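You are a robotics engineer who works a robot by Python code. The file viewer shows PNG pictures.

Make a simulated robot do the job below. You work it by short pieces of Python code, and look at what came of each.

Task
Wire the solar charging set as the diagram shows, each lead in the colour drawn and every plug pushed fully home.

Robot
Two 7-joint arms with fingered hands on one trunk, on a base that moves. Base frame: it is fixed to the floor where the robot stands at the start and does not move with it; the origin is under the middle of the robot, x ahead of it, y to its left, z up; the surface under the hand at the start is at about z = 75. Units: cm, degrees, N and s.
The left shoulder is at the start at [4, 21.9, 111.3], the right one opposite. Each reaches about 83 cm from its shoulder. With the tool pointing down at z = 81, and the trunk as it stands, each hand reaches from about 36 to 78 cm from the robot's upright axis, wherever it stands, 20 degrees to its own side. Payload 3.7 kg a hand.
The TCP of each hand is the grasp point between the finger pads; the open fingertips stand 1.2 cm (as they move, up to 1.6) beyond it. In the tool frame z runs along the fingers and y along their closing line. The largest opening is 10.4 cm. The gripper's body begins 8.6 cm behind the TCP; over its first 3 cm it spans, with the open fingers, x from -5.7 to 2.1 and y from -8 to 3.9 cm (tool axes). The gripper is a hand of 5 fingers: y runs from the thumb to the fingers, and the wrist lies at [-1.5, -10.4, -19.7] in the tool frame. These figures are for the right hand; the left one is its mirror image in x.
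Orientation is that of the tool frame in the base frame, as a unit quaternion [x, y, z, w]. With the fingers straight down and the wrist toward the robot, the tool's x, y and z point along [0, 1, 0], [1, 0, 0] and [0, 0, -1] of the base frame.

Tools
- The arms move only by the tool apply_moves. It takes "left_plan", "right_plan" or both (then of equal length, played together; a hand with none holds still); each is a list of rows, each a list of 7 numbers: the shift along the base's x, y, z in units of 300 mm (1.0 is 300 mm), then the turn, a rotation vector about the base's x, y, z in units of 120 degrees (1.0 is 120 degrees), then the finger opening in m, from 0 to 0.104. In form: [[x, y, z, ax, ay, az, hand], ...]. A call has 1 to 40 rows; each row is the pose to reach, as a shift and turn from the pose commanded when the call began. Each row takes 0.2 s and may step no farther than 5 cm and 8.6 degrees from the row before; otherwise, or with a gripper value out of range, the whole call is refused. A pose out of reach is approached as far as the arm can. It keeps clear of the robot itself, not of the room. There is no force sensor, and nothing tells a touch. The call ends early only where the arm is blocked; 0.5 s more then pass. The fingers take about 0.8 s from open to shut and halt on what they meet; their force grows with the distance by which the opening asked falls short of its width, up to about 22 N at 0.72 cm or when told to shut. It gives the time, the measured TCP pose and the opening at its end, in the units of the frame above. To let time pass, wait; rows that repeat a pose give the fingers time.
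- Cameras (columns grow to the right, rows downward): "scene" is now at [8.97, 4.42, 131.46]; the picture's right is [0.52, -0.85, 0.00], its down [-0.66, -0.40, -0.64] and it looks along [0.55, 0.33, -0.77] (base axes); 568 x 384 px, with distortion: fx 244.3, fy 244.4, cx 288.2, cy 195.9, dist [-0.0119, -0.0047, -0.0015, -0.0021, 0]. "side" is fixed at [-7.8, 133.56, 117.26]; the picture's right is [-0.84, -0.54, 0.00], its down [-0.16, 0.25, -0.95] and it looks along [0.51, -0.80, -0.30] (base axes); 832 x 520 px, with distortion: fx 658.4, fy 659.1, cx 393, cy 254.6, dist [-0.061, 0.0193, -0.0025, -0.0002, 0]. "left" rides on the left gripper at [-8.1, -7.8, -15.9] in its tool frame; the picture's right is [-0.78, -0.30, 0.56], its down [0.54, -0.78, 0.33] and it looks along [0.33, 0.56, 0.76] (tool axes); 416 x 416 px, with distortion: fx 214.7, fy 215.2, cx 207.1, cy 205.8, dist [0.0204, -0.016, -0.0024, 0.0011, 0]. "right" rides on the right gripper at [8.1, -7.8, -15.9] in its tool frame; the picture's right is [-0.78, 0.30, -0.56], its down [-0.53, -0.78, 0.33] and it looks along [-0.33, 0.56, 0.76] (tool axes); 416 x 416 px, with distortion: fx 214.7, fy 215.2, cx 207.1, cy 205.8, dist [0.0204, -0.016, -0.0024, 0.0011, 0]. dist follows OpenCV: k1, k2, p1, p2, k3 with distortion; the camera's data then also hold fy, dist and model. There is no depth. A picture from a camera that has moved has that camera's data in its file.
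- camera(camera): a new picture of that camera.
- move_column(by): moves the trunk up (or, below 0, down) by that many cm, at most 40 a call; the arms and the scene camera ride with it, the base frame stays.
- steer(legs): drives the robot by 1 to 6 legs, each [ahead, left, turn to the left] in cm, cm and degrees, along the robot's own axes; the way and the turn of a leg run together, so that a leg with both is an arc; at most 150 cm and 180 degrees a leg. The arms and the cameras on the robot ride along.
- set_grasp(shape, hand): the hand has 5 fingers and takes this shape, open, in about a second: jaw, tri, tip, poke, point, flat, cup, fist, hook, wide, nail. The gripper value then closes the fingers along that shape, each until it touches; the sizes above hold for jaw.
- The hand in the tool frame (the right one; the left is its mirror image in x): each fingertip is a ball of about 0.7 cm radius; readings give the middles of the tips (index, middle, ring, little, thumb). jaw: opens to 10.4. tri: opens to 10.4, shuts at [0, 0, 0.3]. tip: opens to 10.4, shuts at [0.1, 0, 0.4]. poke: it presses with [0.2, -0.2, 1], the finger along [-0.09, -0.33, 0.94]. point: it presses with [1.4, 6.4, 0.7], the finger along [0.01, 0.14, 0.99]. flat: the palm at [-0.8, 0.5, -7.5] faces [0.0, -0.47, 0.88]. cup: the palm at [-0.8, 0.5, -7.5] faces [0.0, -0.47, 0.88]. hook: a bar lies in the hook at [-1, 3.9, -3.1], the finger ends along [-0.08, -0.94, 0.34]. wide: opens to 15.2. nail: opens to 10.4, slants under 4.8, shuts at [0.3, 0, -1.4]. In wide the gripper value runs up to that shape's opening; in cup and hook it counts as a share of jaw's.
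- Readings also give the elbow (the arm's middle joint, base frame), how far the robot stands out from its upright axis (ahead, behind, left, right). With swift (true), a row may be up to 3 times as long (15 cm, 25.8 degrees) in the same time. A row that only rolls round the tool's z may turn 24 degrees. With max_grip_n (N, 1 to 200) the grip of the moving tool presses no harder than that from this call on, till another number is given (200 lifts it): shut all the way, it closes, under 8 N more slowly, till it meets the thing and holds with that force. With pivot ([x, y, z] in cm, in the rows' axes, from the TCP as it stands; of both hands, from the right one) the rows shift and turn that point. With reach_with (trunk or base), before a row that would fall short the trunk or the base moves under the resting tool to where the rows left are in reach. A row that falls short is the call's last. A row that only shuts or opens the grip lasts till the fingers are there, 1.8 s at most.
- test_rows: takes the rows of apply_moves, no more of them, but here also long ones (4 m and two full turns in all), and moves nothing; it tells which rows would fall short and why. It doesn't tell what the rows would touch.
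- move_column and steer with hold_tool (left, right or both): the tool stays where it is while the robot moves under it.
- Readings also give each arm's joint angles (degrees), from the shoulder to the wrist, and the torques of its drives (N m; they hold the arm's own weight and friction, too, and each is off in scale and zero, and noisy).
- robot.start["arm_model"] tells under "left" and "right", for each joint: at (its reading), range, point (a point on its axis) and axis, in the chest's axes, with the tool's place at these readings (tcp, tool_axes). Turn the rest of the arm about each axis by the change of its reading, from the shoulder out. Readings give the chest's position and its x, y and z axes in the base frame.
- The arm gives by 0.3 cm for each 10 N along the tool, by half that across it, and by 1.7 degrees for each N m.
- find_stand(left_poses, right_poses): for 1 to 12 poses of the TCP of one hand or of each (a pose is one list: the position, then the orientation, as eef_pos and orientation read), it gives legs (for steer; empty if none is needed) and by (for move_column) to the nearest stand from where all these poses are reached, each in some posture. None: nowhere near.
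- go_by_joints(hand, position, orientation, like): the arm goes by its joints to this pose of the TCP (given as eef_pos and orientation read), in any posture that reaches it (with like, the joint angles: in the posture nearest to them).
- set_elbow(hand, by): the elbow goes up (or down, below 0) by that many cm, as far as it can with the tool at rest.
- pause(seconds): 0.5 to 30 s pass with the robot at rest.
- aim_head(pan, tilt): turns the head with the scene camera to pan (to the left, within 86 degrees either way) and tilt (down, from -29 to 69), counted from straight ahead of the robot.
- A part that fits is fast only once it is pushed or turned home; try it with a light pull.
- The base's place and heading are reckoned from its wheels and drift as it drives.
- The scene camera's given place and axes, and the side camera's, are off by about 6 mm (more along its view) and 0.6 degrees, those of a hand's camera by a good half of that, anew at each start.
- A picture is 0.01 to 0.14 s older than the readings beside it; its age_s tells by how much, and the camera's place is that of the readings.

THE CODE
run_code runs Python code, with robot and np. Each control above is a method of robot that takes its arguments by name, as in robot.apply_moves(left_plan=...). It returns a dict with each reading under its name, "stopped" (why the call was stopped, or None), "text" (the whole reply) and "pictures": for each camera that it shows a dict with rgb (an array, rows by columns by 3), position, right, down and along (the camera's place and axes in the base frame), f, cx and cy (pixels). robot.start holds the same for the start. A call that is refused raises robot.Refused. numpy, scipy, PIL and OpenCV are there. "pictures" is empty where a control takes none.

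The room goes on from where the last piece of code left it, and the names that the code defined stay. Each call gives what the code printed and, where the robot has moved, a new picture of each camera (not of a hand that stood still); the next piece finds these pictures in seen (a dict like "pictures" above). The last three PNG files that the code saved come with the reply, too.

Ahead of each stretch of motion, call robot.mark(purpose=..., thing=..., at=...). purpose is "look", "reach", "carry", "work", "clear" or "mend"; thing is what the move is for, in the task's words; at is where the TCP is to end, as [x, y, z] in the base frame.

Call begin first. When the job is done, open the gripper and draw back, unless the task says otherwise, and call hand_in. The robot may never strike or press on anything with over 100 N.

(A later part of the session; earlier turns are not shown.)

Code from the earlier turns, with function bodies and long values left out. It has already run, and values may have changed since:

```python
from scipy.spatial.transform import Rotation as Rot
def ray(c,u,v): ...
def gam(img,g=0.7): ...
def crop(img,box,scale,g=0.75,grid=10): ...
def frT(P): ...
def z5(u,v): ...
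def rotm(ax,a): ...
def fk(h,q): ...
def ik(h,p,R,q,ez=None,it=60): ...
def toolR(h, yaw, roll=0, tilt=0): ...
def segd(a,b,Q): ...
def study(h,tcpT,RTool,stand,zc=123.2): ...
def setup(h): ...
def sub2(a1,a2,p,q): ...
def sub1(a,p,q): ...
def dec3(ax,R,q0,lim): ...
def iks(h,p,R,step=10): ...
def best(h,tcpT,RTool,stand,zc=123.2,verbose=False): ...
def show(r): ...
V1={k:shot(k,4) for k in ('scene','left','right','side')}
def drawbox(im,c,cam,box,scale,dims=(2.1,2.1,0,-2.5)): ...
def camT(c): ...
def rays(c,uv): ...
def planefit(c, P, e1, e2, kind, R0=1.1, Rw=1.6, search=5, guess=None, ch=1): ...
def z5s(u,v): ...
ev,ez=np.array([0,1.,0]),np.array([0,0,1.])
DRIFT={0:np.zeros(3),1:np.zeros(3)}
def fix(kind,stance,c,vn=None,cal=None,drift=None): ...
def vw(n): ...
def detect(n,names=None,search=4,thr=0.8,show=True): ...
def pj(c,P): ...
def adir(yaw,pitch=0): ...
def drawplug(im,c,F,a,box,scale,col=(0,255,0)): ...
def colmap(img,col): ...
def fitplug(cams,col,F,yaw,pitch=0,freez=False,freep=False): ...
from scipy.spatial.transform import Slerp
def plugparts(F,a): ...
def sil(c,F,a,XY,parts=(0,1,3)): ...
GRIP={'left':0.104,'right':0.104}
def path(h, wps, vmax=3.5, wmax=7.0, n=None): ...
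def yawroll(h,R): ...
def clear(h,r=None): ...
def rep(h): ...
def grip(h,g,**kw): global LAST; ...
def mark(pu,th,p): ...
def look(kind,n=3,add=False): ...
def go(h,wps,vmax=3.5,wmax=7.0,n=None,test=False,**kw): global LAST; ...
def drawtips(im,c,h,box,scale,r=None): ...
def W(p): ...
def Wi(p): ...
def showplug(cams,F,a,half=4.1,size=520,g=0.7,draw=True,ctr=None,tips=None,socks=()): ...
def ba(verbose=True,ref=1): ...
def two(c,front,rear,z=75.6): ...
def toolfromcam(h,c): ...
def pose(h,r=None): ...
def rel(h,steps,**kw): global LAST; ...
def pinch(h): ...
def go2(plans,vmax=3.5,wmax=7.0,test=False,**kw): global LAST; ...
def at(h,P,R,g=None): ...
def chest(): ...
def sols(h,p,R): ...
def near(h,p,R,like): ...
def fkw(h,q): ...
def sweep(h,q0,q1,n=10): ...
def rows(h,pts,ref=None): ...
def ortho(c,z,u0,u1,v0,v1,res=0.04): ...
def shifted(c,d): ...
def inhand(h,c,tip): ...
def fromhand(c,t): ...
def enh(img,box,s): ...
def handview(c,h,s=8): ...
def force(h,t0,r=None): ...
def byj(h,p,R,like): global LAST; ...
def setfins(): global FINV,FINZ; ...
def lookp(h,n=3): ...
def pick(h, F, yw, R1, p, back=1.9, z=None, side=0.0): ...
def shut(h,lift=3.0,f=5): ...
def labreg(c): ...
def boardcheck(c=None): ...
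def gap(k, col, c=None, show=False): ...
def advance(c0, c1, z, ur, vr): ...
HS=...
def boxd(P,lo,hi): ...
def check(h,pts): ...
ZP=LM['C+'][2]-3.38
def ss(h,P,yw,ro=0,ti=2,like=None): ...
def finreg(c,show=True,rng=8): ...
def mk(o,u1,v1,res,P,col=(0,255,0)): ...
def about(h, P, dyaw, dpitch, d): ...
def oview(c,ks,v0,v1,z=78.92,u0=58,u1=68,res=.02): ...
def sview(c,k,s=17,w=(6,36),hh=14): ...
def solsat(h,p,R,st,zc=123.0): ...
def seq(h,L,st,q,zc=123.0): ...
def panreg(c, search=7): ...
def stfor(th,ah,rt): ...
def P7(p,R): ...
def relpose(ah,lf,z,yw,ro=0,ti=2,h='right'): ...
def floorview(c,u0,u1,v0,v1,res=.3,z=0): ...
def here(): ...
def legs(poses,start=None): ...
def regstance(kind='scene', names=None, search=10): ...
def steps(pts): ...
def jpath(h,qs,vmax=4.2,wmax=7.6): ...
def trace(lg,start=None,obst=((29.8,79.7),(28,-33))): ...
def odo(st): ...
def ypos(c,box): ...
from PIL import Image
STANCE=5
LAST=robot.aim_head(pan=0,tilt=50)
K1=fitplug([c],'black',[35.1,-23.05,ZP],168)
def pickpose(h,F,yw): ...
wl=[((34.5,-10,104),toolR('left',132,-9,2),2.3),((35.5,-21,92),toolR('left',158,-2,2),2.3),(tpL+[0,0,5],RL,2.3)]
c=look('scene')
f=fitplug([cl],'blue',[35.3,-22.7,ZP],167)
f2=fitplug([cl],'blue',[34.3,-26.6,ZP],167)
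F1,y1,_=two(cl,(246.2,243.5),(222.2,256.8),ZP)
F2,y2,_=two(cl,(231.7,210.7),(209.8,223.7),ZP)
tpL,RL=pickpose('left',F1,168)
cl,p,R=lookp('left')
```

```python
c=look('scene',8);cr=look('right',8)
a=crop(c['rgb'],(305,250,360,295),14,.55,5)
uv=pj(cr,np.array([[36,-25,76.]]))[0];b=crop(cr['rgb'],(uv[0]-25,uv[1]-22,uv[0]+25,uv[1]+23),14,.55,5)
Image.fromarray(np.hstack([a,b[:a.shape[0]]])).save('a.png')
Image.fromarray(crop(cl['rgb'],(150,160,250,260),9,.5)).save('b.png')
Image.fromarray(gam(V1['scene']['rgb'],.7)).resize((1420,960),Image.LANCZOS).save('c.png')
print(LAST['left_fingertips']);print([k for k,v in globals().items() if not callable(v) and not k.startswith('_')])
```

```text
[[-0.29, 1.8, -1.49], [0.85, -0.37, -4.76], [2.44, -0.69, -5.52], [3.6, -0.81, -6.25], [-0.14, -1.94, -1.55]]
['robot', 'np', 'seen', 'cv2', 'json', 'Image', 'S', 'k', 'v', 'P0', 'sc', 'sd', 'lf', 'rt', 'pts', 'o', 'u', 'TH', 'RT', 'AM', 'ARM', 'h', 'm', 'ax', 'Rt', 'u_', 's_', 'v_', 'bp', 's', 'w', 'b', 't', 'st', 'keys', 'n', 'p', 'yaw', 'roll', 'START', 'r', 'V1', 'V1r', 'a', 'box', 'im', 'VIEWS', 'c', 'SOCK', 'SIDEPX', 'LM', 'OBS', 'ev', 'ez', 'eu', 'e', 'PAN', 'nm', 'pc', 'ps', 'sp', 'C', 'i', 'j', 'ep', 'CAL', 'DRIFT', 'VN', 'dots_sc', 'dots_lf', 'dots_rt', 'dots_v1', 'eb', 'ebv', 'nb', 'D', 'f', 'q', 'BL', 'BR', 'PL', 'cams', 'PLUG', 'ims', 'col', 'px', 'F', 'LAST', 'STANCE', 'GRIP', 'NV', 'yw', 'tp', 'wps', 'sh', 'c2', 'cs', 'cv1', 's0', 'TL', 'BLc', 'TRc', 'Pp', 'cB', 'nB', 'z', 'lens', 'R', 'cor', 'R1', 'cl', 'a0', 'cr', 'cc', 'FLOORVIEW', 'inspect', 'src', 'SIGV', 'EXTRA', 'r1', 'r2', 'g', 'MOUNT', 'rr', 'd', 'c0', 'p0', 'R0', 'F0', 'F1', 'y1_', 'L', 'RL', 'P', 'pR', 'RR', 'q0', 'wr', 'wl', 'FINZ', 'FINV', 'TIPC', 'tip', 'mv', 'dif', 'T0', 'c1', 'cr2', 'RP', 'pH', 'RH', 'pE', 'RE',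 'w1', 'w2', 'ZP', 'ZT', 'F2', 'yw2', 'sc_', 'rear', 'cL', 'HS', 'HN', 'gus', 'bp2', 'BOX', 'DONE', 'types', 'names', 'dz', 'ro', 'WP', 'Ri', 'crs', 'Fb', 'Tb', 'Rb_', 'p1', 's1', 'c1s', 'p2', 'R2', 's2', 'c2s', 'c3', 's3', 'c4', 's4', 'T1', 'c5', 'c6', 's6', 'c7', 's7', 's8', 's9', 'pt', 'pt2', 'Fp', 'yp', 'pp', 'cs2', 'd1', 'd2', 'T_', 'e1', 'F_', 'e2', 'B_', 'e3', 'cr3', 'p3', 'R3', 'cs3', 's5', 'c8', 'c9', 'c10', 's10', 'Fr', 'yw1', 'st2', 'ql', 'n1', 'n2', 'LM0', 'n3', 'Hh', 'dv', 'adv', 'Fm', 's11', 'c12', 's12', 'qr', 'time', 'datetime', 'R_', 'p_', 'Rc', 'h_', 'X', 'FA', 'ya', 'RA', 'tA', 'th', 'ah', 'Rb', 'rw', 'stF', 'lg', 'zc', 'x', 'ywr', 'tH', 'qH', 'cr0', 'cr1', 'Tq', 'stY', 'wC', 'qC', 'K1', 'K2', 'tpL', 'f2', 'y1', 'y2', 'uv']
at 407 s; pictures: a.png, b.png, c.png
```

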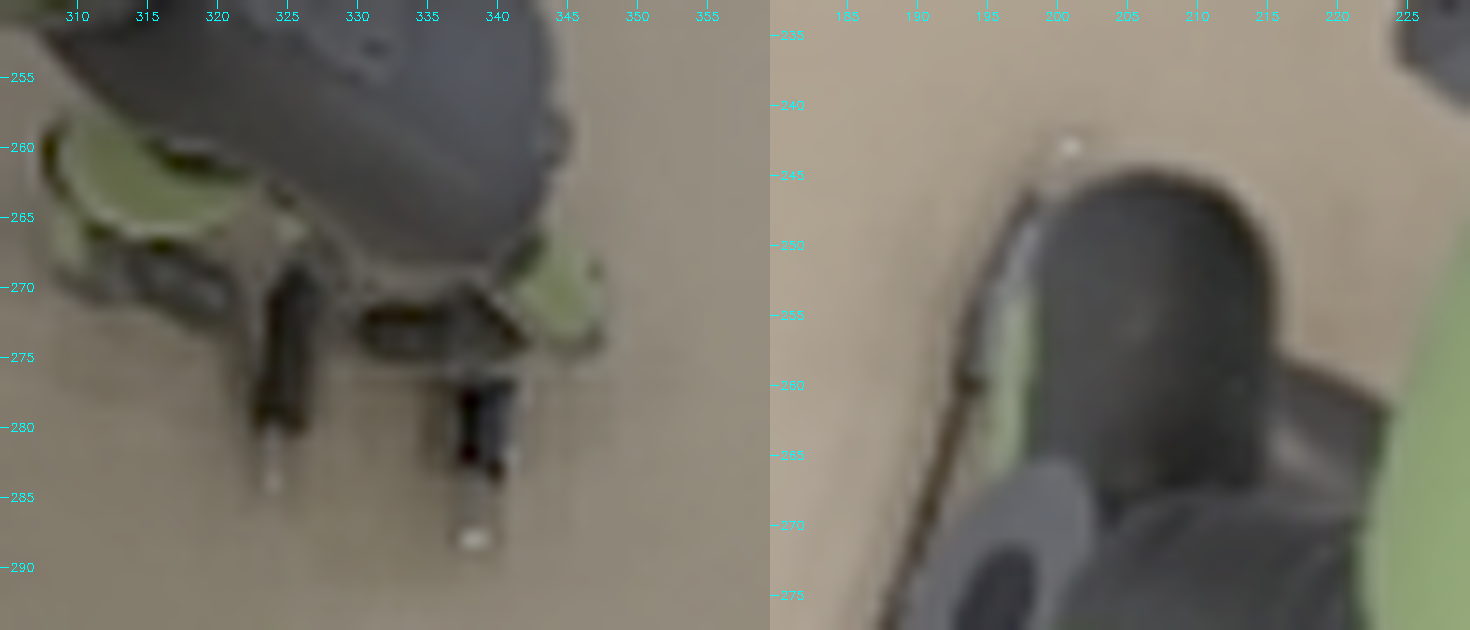

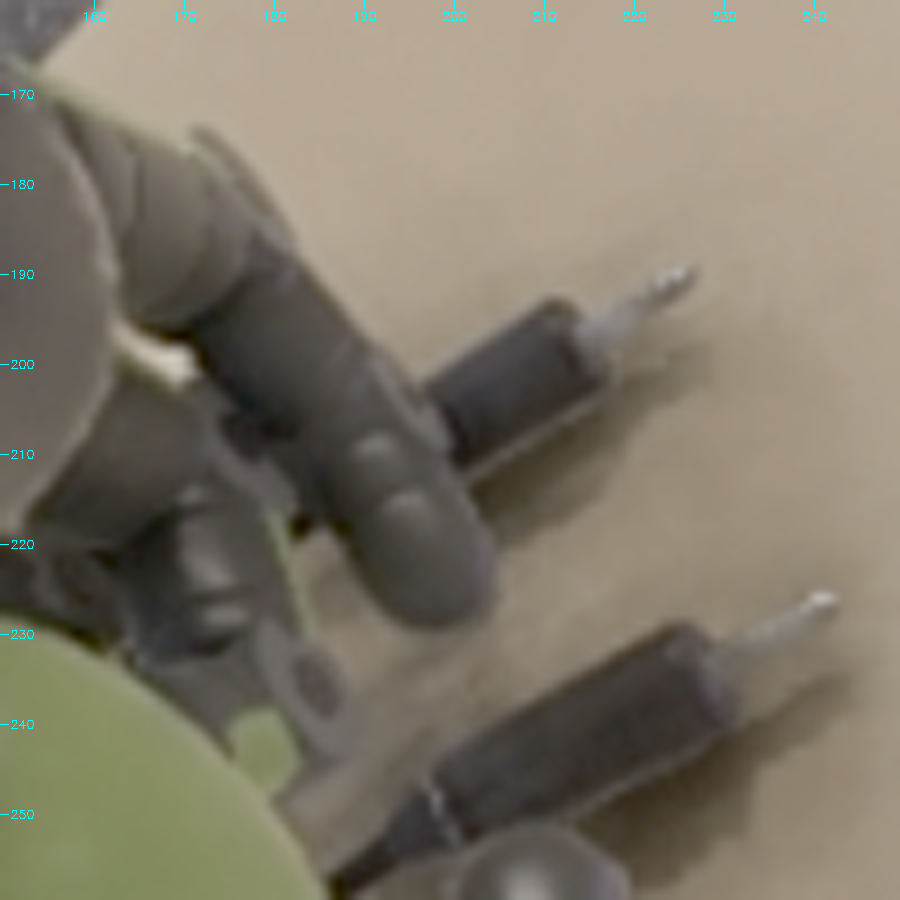

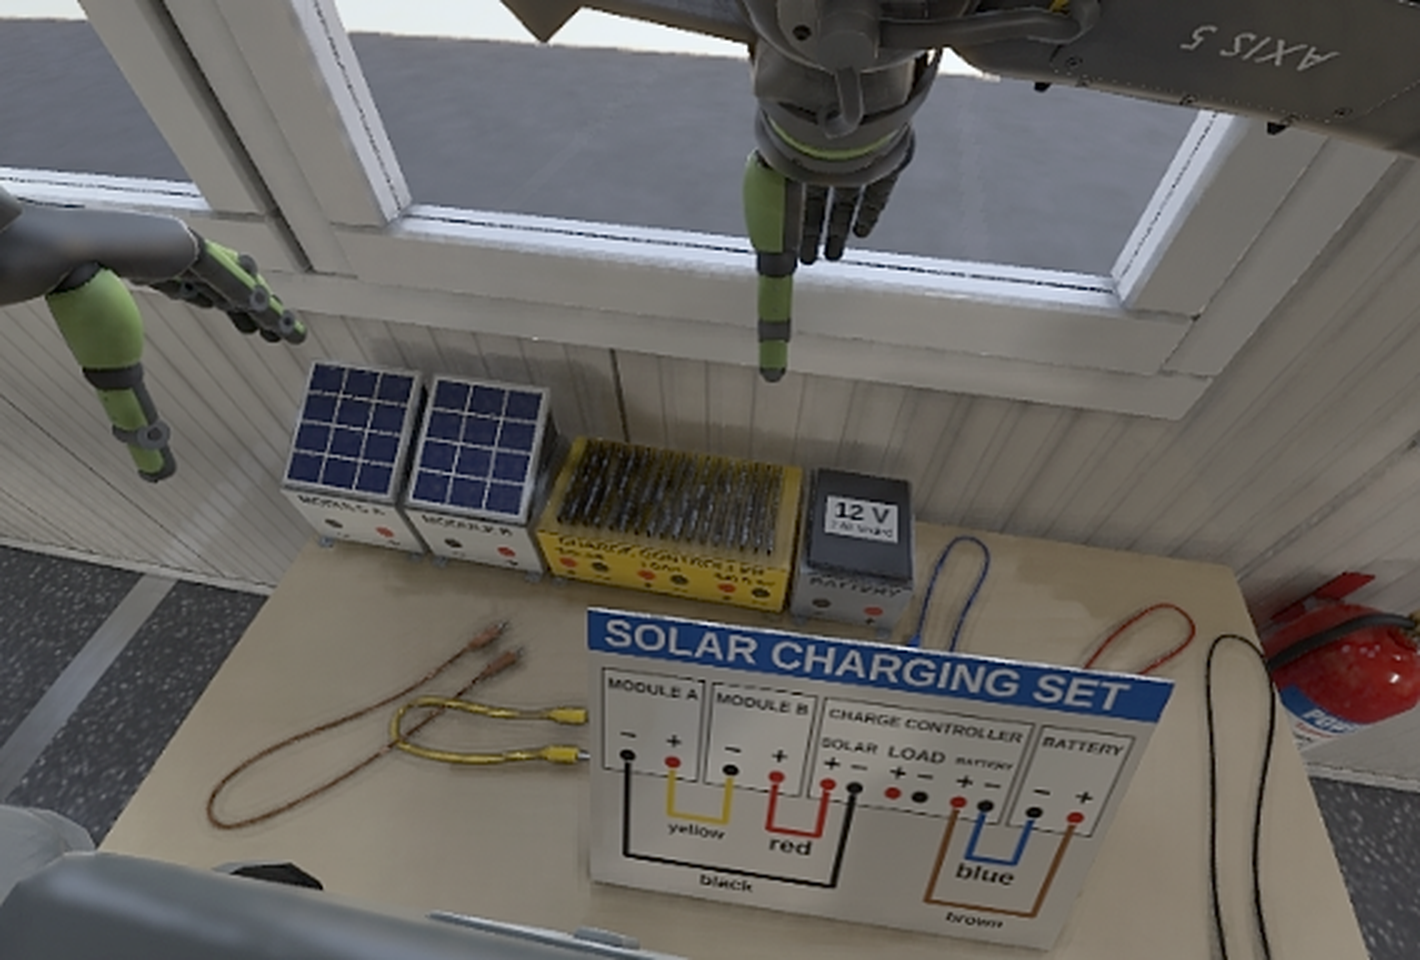

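```python
p,R=pose('left');pw=W(p);Rw=rotm(ez,np.radians(DRIFT[STANCE][2]))@R
T=lambda P:Rw.T@(P-pw)
tipw=pw+Rw@LAST['left_fingertips'][0];print('tip px',pj(cl,tipw[None]),pj(c,tipw[None]))
# the finger lies in the plane x = const of the tool frame
def onx(u,v,x):
    o,d=ray(cl,u,v);o=T(o);d=Rw.T@d;return o+d*(x-o[0])/d[0]
print('tip',onx(197.5,222.5,-.29))
print('DIP disc',onx(196,205,-1.15),onx(196,205,-1.3));print('PIP disc',onx(176.5,180,-1.6),onx(176.5,180,-1.8))
print('gap between the pads',onx(192,212.5,-.4))
F2n,y2n,_=two(cl,(214,197),(228/1,189.6),ZP);print(F2n,T(F2n),T(F2n-adir(166)*3))
F1n,_,_=two(cl,(228.5,234),(199,250),ZP);print(F1n,T(F1n))
```

```text
tip px [[195.63 222.85]] [[331.73 273.04]]
tip [-0.29  1.95 -1.14]
DIP disc [-1.15  3.01 -1.97] [-1.3   2.78 -2.26]
PIP disc [-1.6   4.15 -4.64] [-1.8   3.79 -4.97]
gap between the pads [-0.4   2.78 -1.73]
[ 34.07 -26.87  75.53] [-2.26  4.05 -0.03] [ 0.74  4.15 -0.14]
[ 35.01 -22.89  75.53] [-2.17 -0.04 -0.02]
at 407 s; pictures: none, as the robot has not moved
```

```python
rel('left',[(0.04,0.2,-0.7),(0.04,0.2,-1.33)])
c1=look('left')
c2=shut('left',3.0)
c3=look('left')
Image.fromarray(np.hstack([crop(x['rgb'],(170,180,250,275),6,.55) for x in (c1,c2,c3)])).save('a.png')
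```

```text
left p [ 37.42 -22.83  74.19] yrt [167.73  -0.14   2.13] w 2.23 elb [ 32.  10. 109.] q [  65.    4. -112.   67.  -70.   33.  124.] fore 7.6 chz 123.31 stop None
   tips [-0.29, 1.8, -1.49] [-0.14, -1.94, -1.55] tq [12.95, -1.68, 5.41, 0.98, 0.37, -0.23, -0.13] t 407.7
left p [ 37.36 -22.89  74.19] yrt [167.72   0.02   2.12] w 1.21 elb [ 32.  10. 109.] q [  65.    4. -112.   67.  -70.   33.  124.] fore 7.7 chz 123.31 stop None
   tips [-0.28, 1.09, -1.47] [-0.19, -1.49, -1.53] tq [13.62, -0.43, 4.46, 1.06, 0.11, -0.11, -0.09] t 408.4
left p [ 37.42 -23.01  77.05] yrt [167.72  -0.13   2.08] w 0.7 elb [ 33.  11. 111.] q [  69.    5. -112.   72.  -70.   33.  129.] fore 8.9 chz 123.31 stop None
   tips [-0.38, 1.02, -1.29] [-0.29, -1.31, -1.4] tq [14.98, -1.88, 6.19, 1.53, 0.41, -0.44, 0.0] t 410.3
at 410 s; pictures: scene, left, side, a.png
```

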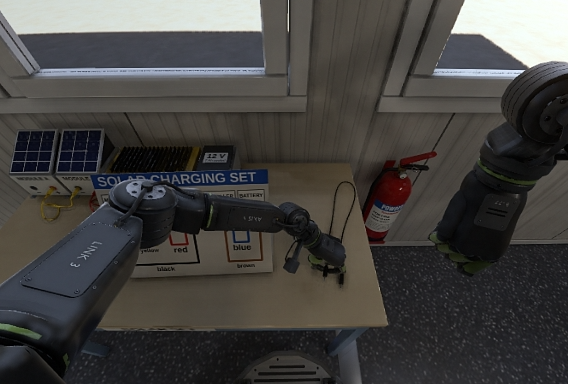

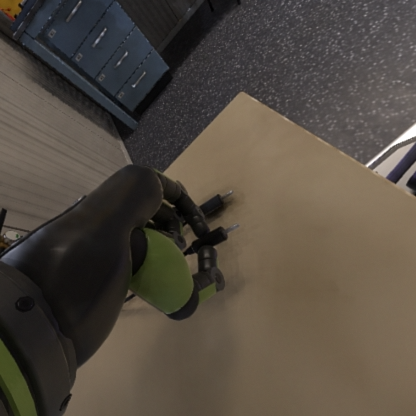

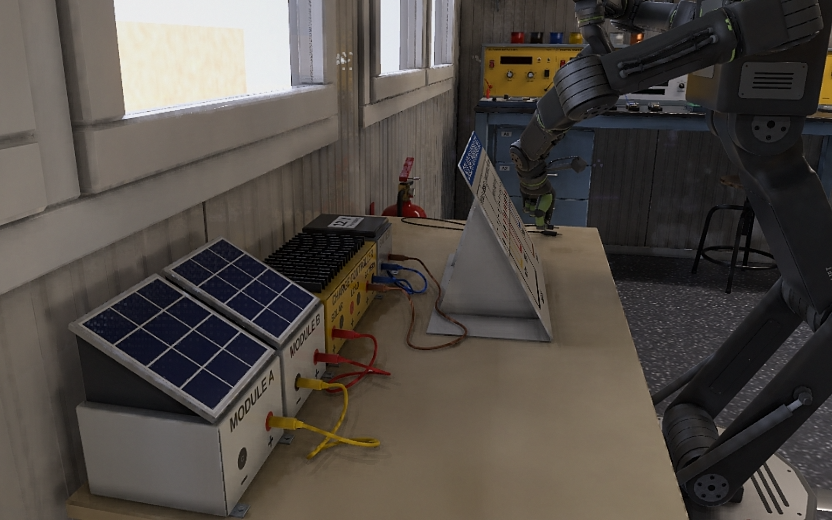

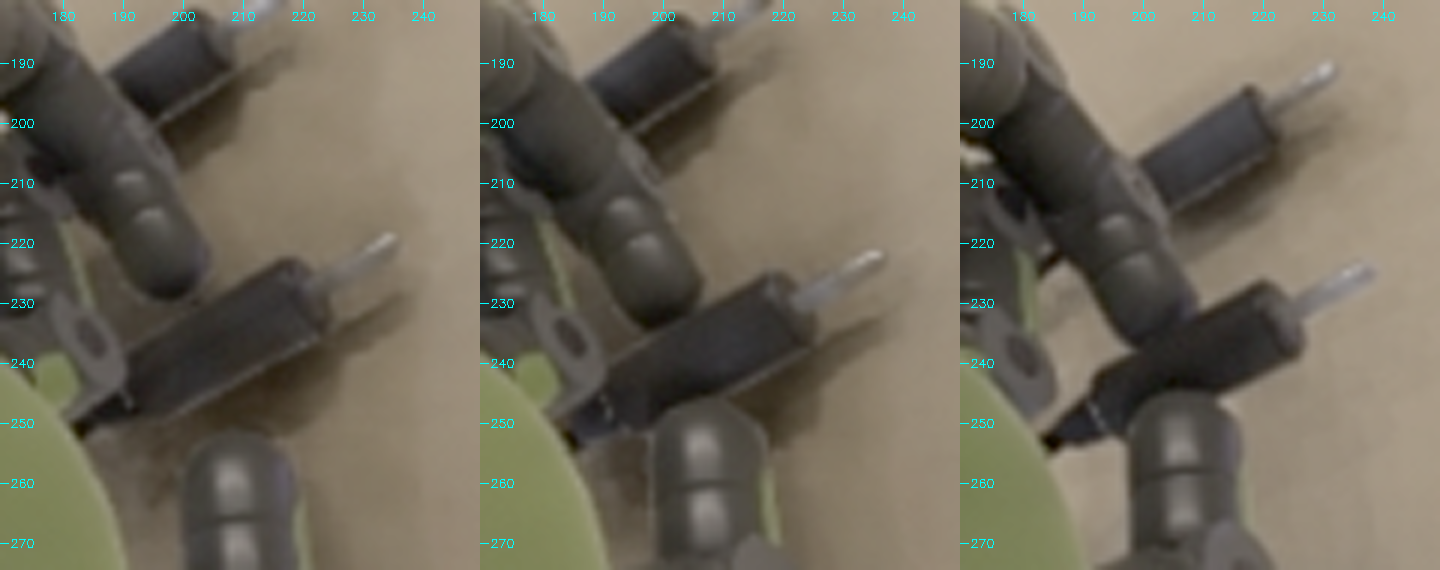

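```python
def handgap(pl,pr):
    HL=HS[:,:3]*[-1,1,1];m=[]
    for (p,R,*_),(q,Q,*_) in zip(pl,pr):
        A=p+HL@R.T;B=q+HS[:,:3]@Q.T;m.append((np.linalg.norm(A[:,None]-B[None],axis=2)-HS[:,3][:,None]-HS[:,3][None]).min())
    return np.round(m,0)
F2n,y2n,_=two(c3,(219.8,198.6),(198,211.5),ZP);print(F2n,y2n,two(c3,(232,190.5),(219.8,198.6),ZP))
tpR,RR=pickpose('right',[34.2,-26.8,ZP],166)
pl={'left':[((36.5,-20,86),toolR('left',164,-1,2),0),((34,-11,97),toolR('left',152,-5,2),0)],
    'right':[((32,-39,100),toolR('right',-140,14,2),2.3),((35.5,-33,89),toolR('right',-172,4,2),2.3),(tpR+[0,0,5],RR,2.3)]}
N=max(len(path(h,w,3.2,7)) for h,w in pl.items());A=path('left',pl['left'],3.2,7,N);B=path('right',pl['right'],3.2,7,N)
print(N,handgap(A,B));check('left',A);check('right',B)
go2(pl,3.2,7,test=True)
```

```text
[ 34.12 -27.34  75.53] 164.59239716090454 (array([ 32.63, -27.03,  75.53]), np.float64(168.06665354702014), np.float64(1.5136641848843102))
15 [22. 20. 17. 15. 13. 11.  8.  7.  6.  6.  7.  9. 11. 12. 13.]
15 {}
15 {}
NOT MOVED 15 every row is in reach
left fingertips at the last pose, as now bent (base frame): [[35.1, 1.2, 98.3], [36.5, 2.0, 102.8], [38.3, 2.0, 103.3], [39.4, 2.0, 103.9], [35.4, 3.4, 98.7]]
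right fingertips at the last pose, as now bent (base frame): [[43.2, -10.0, 80.5], [44.8, -12.0, 83.8], [46.5, -12.1, 84.5], [47.6, -12.0, 85.2], [43.8, -13.5, 80.6]]
at 410 s; pictures: scene, side
```

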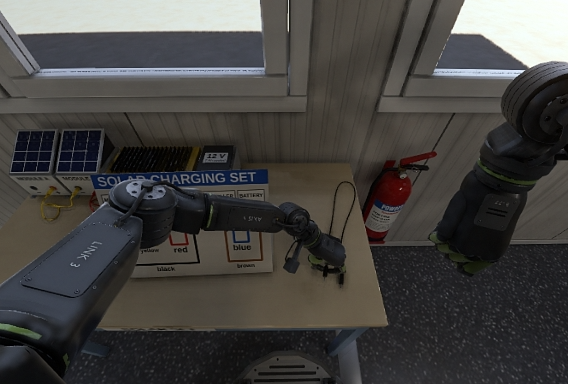

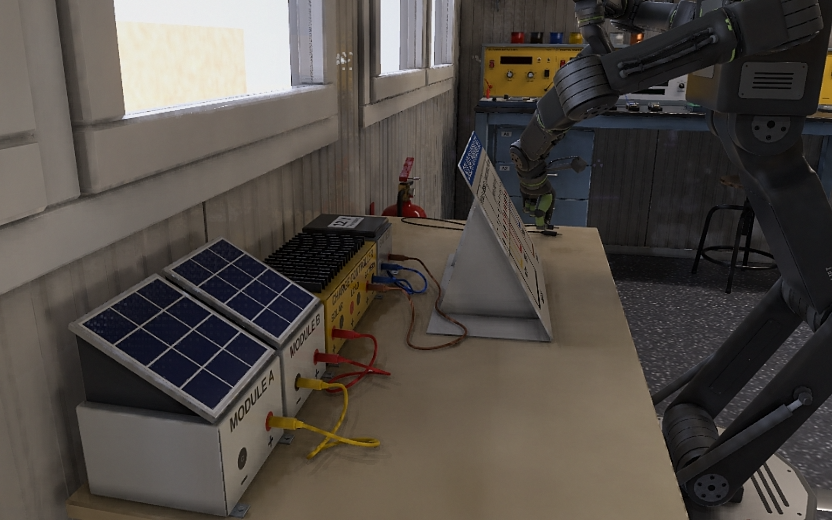

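```python
tpR,RR=pickpose('right',[34.15,-27.2,ZP],166);pl['right'][-1]=(tpR+[0,0,5],RR,2.3)
mark('reach','black lead, second plug',tpR)
go2(pl,3.2,7,max_grip_n=8)
cr,p,R=lookp('right');cl=look('left');c=look('scene')
Image.fromarray(np.hstack([crop(cr['rgb'],(140,205,220,285),9,.55,5),crop(cl['rgb'],(170,195,250,275),9,.55)])).save('a.png')
Image.fromarray(crop(c['rgb'],(220,140,440,320),5,.6,20)).save('b.png')
```

```text
left p [ 33.9  -10.96  96.9 ] yrt [152.45  -4.91   1.97] w 0.7 elb [ 32.  23. 126.] q [  96.   28. -108.  108.  -62.   52.  130.] fore 20.3 chz 123.03 stop None
right p [ 36.22 -27.42  79.18] yrt [165.86   0.18   2.19] w 2.29 elb [ 22. -59. 115.] q [  67.   54. -108.  105.  -90.   27.  145.] fore 33.0 chz 123.03 stop None
at 414 s; pictures: scene, right, left, side, a.png, b.png
```

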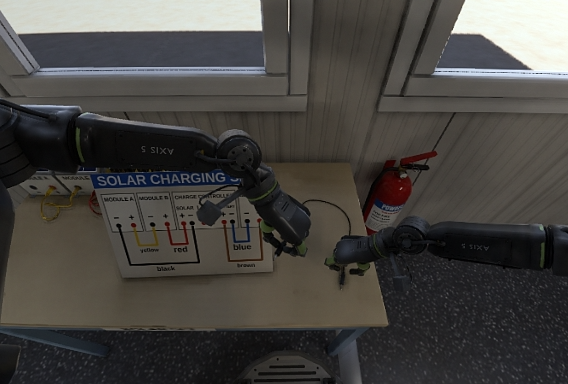

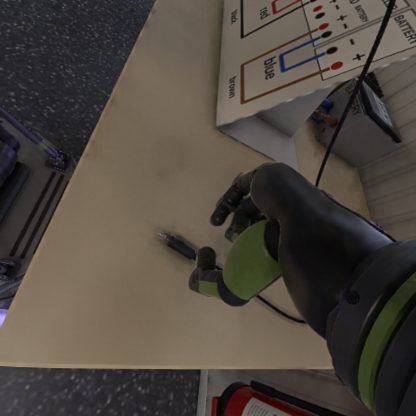

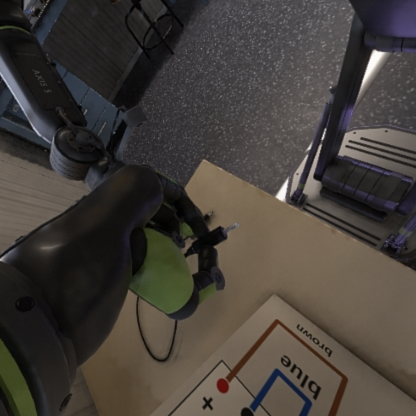

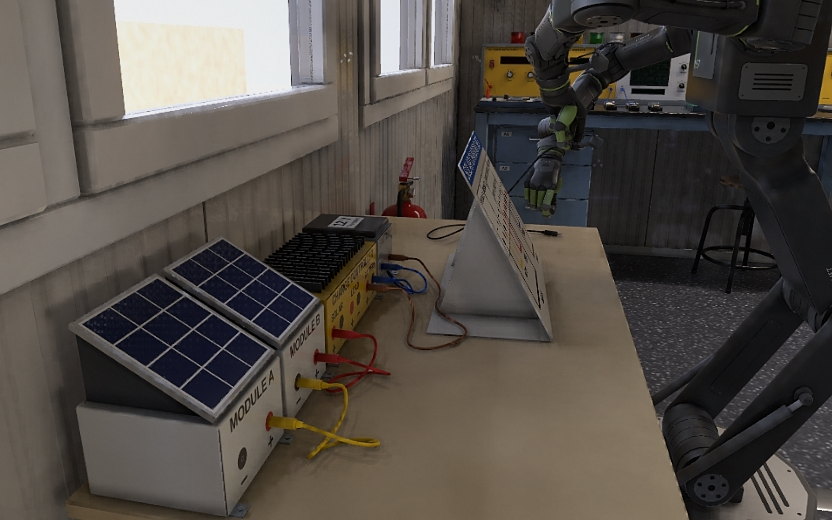

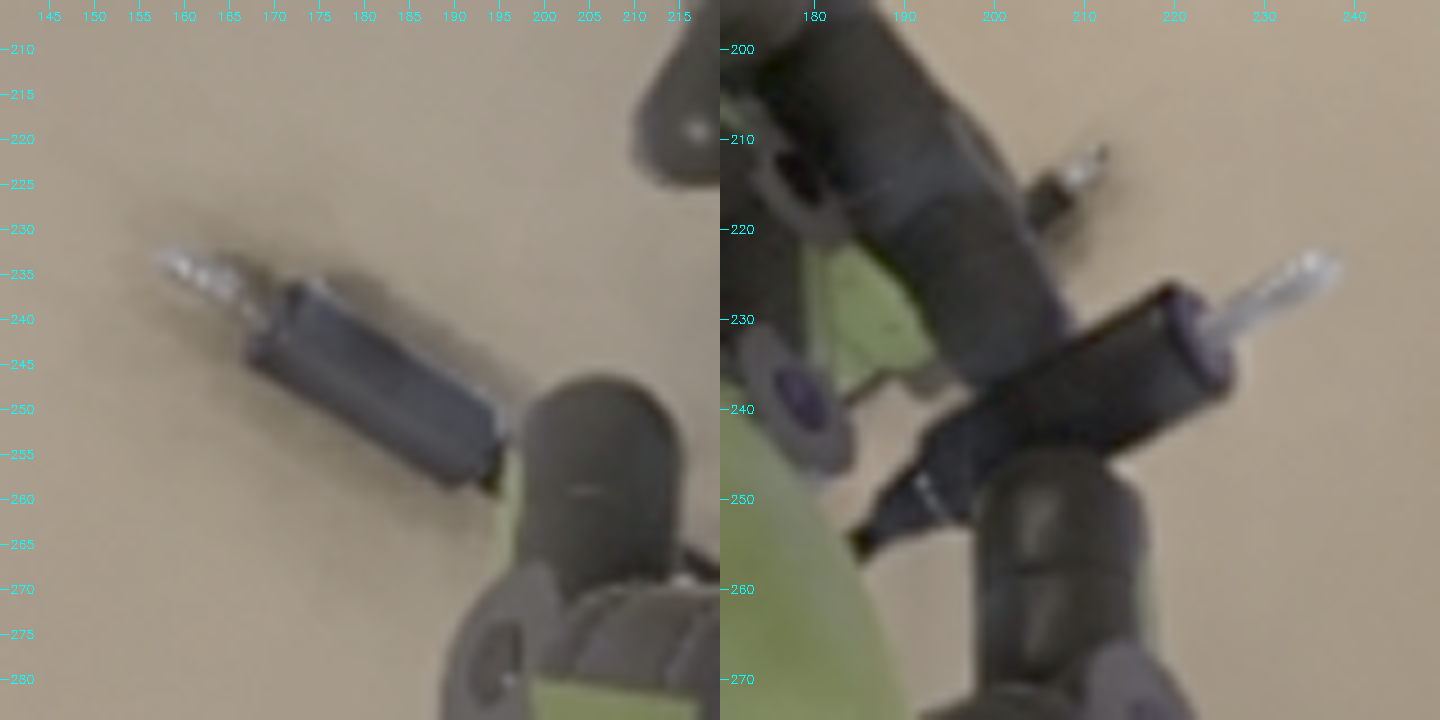

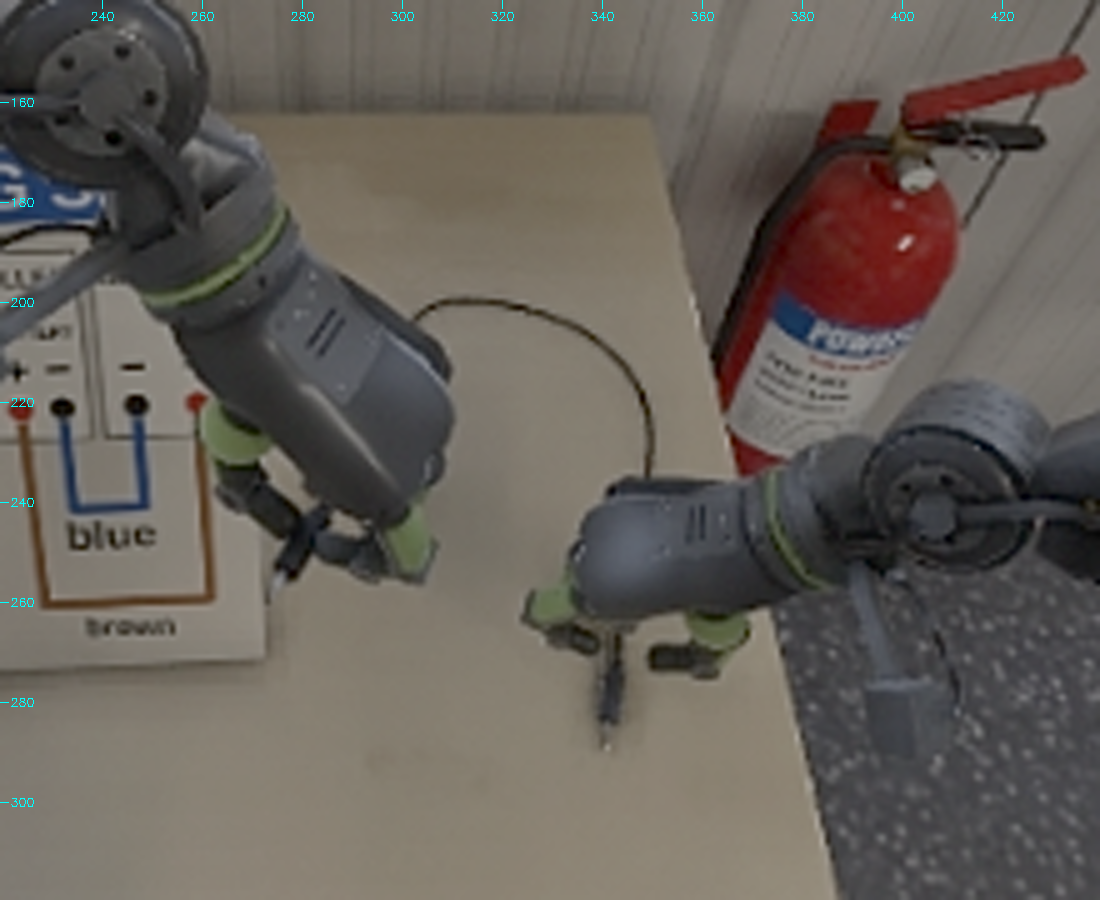

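```python
F2,y2,l=two(cr,(169.3,240.3),(192.8,254.3),ZP);print(F2,y2,l,two(cr,(157,232.8),(192.8,254.3),ZP))
tpR,RR=pickpose('right',F2,y2);print(tpR)
go('right',[(tpR+[0,0,1.3],RR,2.3)],2.0,5)
cr,p,R=lookp('right');print(pj(cr,F2[None]))
Image.fromarray(handview(cr,'right',10)).save('a.png')
```

```text
[ 34.02 -27.44  75.53] 164.2162762243156 2.9462034147748715 (array([ 32.61, -27.03,  75.53]), np.float64(164.00869645732433), np.float64(4.410324718415541))
[ 36.21 -27.77  74.13]
right p [ 36.2  -27.95  75.47] yrt [163.99  -0.09   2.03] w 2.29 elb [ 21. -58. 112.] q [  62.   52. -108.   99.  -90.   22.  143.] fore 32.9 chz 123.03 stop None
[[186.22 225.81]]
at 415 s; pictures: scene, right, side, a.png
```

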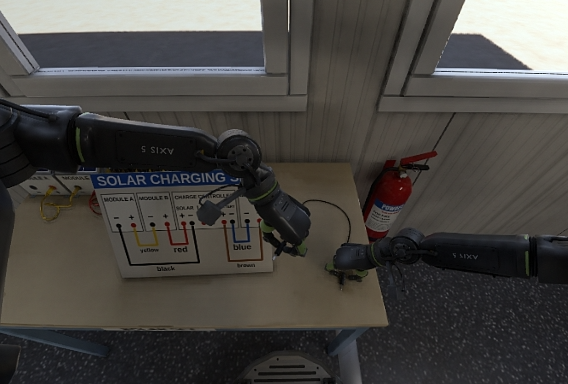

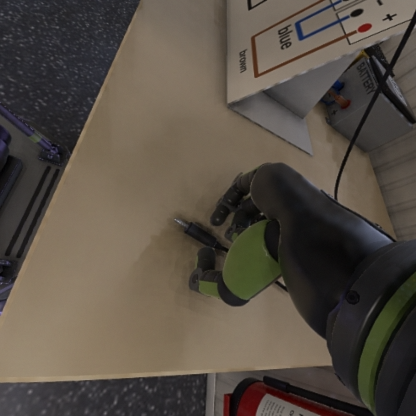

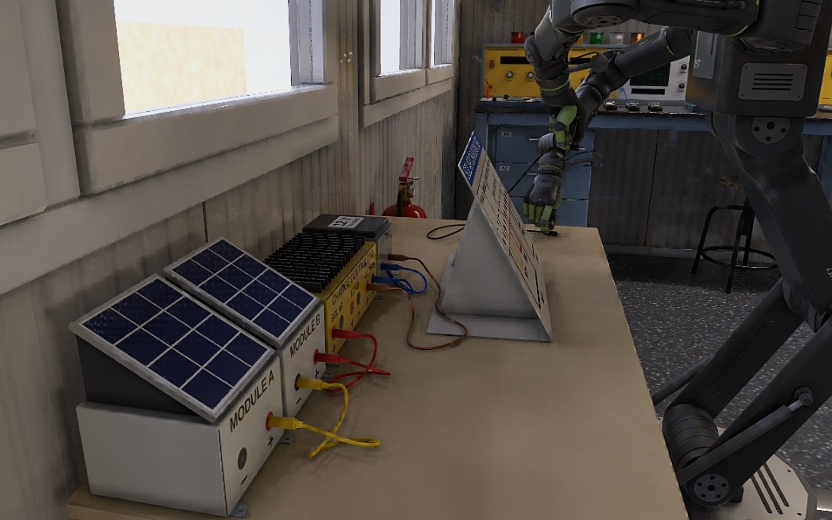

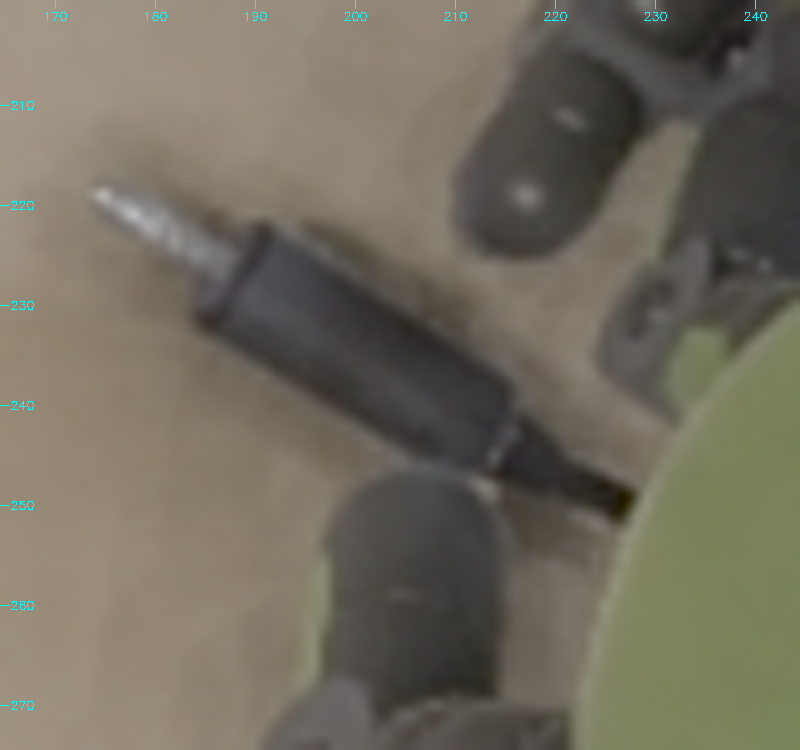

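```python
rel('right',[(0.02,0.14,-0.7),(0.02,0.14,-1.35)])
c1=look('right')
c2=shut('right',3.0)
c3=look('right')
Image.fromarray(np.hstack([crop(x['rgb'],(165,195,245,275),6,.55) for x in (c1,c2,c3)])).save('a.png')
```

```text
right p [ 36.35 -27.64  74.29] yrt [164.01  -0.24   1.94] w 2.31 elb [ 22. -57. 112.] q [  60.   50. -107.   97.  -89.   21.  141.] fore 32.4 chz 122.98 stop None
   tips [0.29, 1.83, -1.36] [0.23, -1.93, -1.55] tq [7.7, 2.4, 5.36, 1.71, 0.02, -0.19, -0.31] t 415.6
right p [ 36.35 -27.57  74.26] yrt [163.91  -0.23   1.9 ] w 1.31 elb [ 22. -57. 112.] q [  60.   50. -107.   97.  -89.   21.  141.] fore 32.3 chz 122.98 stop None
   tips [0.23, 1.22, -1.35] [0.19, -1.46, -1.42] tq [7.25, 2.97, 4.85, 1.34, -0.05, -0.1, -0.34] t 416.3
right p [ 36.2  -27.7   77.16] yrt [163.97  -0.06   1.98] w 0.75 elb [ 21. -58. 113.] q [  63.   53. -107.  102.  -92.   24.  146.] fore 33.0 chz 122.96 stop None
   tips [0.27, 1.0, -1.4] [0.27, -1.28, -1.56] tq [8.89, 3.46, 6.9, 2.14, 0.23, -0.43, -0.22] t 417.6
at 418 s; pictures: scene, right, side, a.png
```

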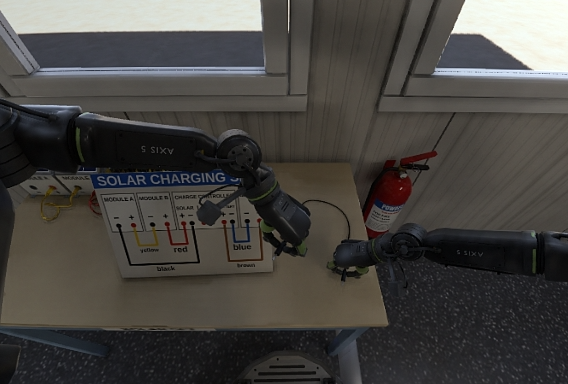

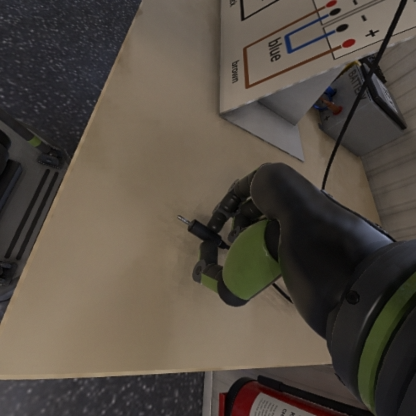

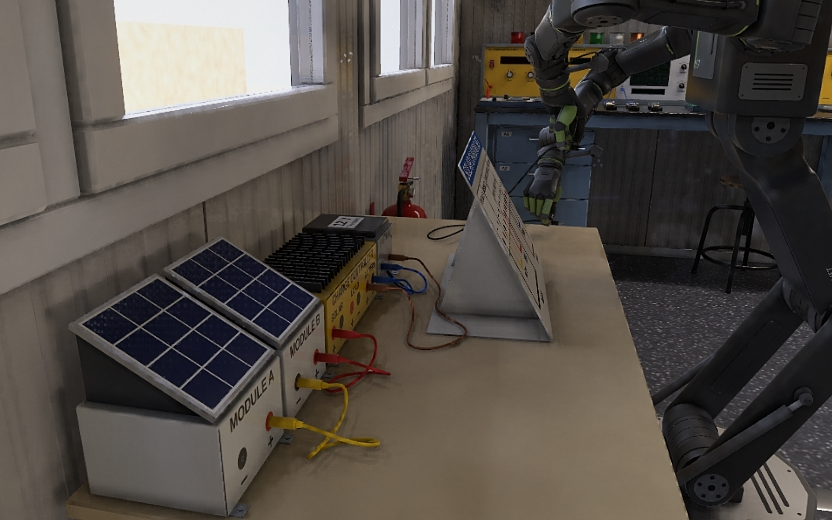

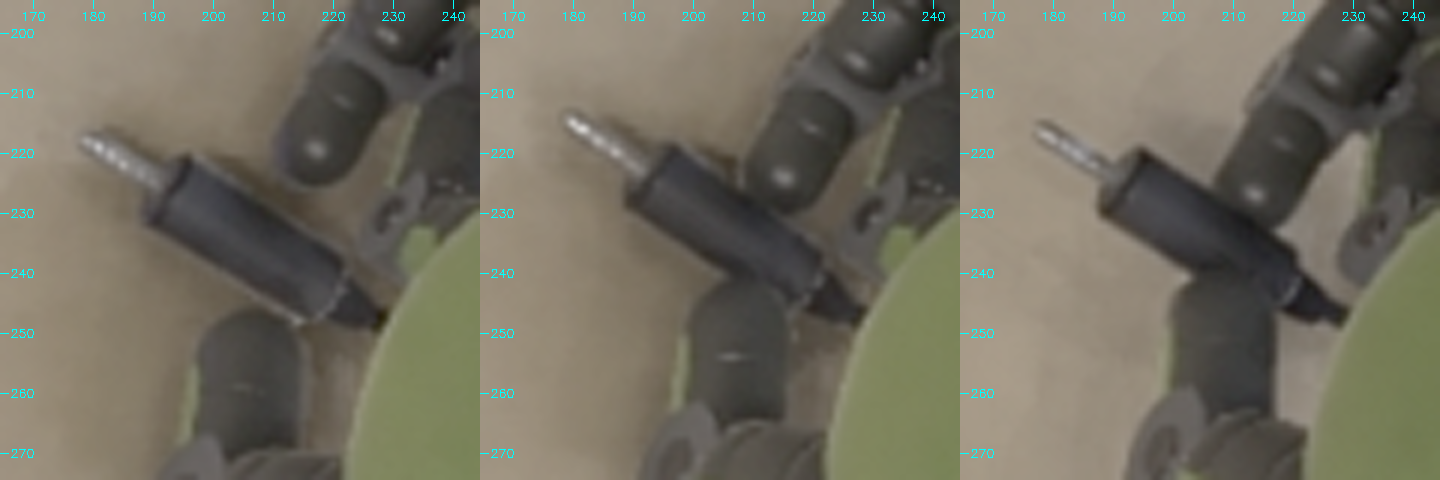

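```python
qr=np.array(LAST['right_joint angles']);ql=np.array(LAST['left_joint angles'])
WR=[((35,-30,92),190,4),((33,-32,106),228,16),((32,-31,115),258,32),((32,-27,116),275,38)]
WL=[((33.5,-9,104),142,-10),((33,-7,111),128,-20),((33,-3,116),112,-30),((33.5,14,116),88,-36)]
q=qr
for P,yw,ro in WR: q=ss('right',np.array(P,float),yw,ro,2,q)
q=ql
for P,yw,ro in WL: q=ss('left',np.array(P,float),yw,ro,2,q)
def sync(h,WPs,ks):
    # waypoints reached at the given row numbers, smoothed
    p0,R0=pose(h);Ps=np.array([p0]+[w[0] for w in WPs],float);Rr=Rot.from_matrix([R0]+[w[1] for w in WPs]);T=np.r_[0,ks].astype(float);sl=Slerp(T,Rr);N=int(T[-1])+1
    w=np.ones(N);w[0]=.55;w[-1]=.35;w[-2]=.75;s=np.cumsum(w)/w.sum()*T[-1];s[-1]=T[-1];out=[]
    for t in s:
        hw=min(1.5,t,T[-1]-t);ts=np.clip(t+np.linspace(-hw,hw,7),0,T[-1])
        out.append((np.array([np.interp(ts,T,Ps[:,k]).mean() for k in range(3)]),sl(ts).mean().as_matrix(),0.0))
    return out
ks=[7,14,20,28]
B=sync('right',[(P,toolR('right',yw,ro,2)) for P,yw,ro in WR],ks);A=sync('left',[(P,toolR('left',yw,ro,2)) for P,yw,ro in WL],ks)
print(handgap(A,B));check('left',A);check('right',B)
print(robot.test_rows(left_plan=rows('left',A),right_plan=rows('right',B))['text'][:500])
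```

```text
[ 35. -30.  92.] 190 4 q [  84.   60. -104.  113.  -71.   54.  123.] elb [ 21. -61. 121.] fore 35.5 marg 31 wrist [ 39. -39. 112.] cam [ 29. -38. 109.]
[ 33. -32. 106.] 228 16 q [106.  54. -99. 119. -60.  85. 105.] elb [ 23. -59. 128.] fore 39.6 marg 25 wrist [ 38. -33. 128.] cam [ 30. -40. 124.]
[ 32. -31. 115.] 258 32 q [121.  48. -94. 126. -57.  95.  91.] elb [ 23. -57. 135.] fore 46.6 marg 18 wrist [ 31. -29. 137.] cam [ 29. -38. 133.]
[ 32. -27. 116.] 275 38 q [123.  43. -91. 129. -59.  93.  83.] elb [ 24. -54. 136.] fore 47.3 marg 15 wrist [ 28. -25. 138.] cam [ 29. -35. 134.]
[ 34.  -9. 104.] 142 -10 q [ 98.  29. -96. 109. -61.  70. 127.] elb [ 32.  23. 127.] fore 27.0 marg 35 wrist [ 39.  -5. 125.] cam [ 31.  -1. 121.]
[ 33.  -7. 111.] 128 -20 q [102.  27. -84. 110. -61.  88. 125.] elb [ 32.  22. 129.] fore 33.8 marg 27 wrist [ 37.  -7. 133.] cam [ 30.   0. 129.]
[ 33.  -3. 116.] 112 -30 q [109.  29. -81. 115. -60.  98. 113.] elb [ 31.  23. 133.] fore 37.5 marg 17 wrist [ 33.  -5. 138.] cam [ 29.   3. 134.]
[ 34.  14. 116.] 88 -36 q [115.  64. -85. 128. -64. 106.  67.] elb [ 18.  37. 130.] fore 42.3 marg 9 wrist [ 30.  12. 138.] cam [ 31.  22. 134.]
[14. 14. 13. 13. 13. 12. 12. 12. 11. 10. 10. 10. 10. 10. 10. 10. 11. 11. 12. 13. 15. 17. 18. 20. 22. 24. 25. 27. 28.]
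29 {}
29 {}
every row is in reach
left fingertips at the last pose, as now bent (base frame): [[24.4, 25.1, 116.8], [23.3, 23.3, 121.1], [23.8, 21.6, 121.7], [23.9, 20.4, 122.2], [26.1, 25.5, 118.2]]
right fingertips at the last pose, as now bent (base frame): [[38.4, -14.2, 116.3], [36.4, -13.7, 120.4], [35.5, -12.3, 121.1], [34.7, -11.3, 121.6], [39.9, -13.4, 117.8]]
at 418 s; pictures: scene, side
```

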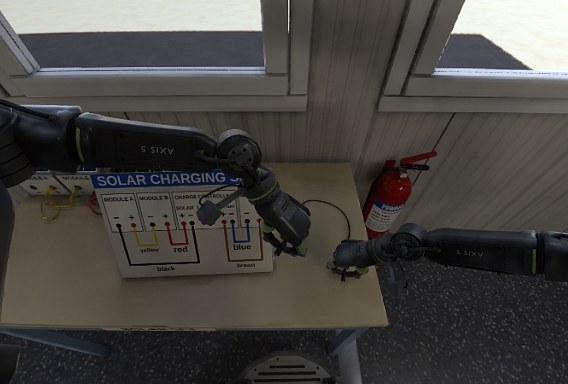

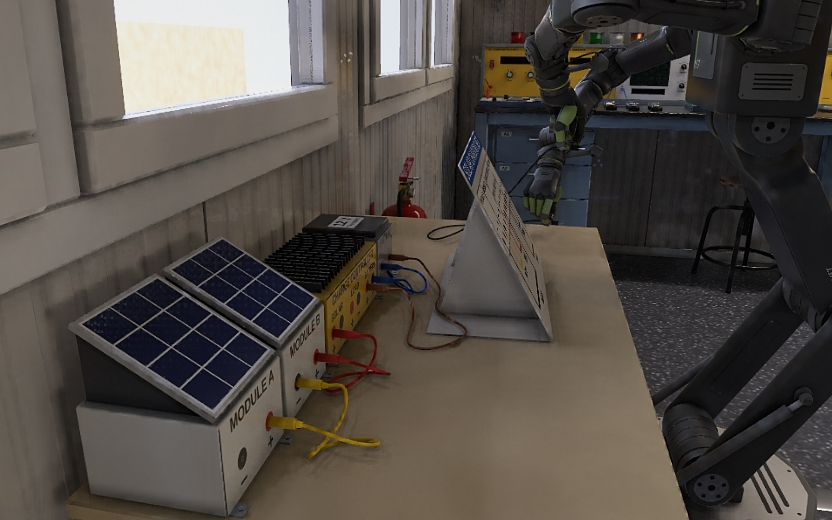

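```python
WL[-1]=((34,14,115.5),88,-42)
A=sync('left',[(P,toolR('left',yw,ro,2)) for P,yw,ro in WL],ks)
args=dict(left_plan=rows('left',A),right_plan=rows('right',B))
t=robot.test_rows(**args)['text'];print(t[:40])
assert t.startswith('every row is in reach')
mark('carry','black lead',np.array([32,-27,116.]))
LAST=robot.apply_moves(**args,max_grip_n=8);GRIP['left']=GRIP['right']=0.0;rep('left');rep('right')
cr=look('right');cl=look('left');cs=look('side')
Image.fromarray(np.hstack([handview(cl,'left',8),handview(cr,'right',8)])).save('a.png')
Image.fromarray(crop(cs['rgb'],(420,0,680,300),3,.6,20)).save('b.png')
```

```text
every row is in reach
left fingertips at
left p [ 34.18  14.19 115.55] yrt [ 89.37 -41.83   1.34] w 0.62 elb [ 16.  38. 131.] q [120.  66. -90. 132. -68. 101.  67.] fore 42.5 chz 123.17 stop None
right p [ 32.11 -27.11 115.97] yrt [-86.33  37.95   1.09] w 0.7 elb [ 26. -54. 133.] q [113.  43. -81. 129. -62.  99.  86.] fore 47.3 chz 123.17 stop None
at 425 s; pictures: scene, right, left, side, a.png, b.png
```

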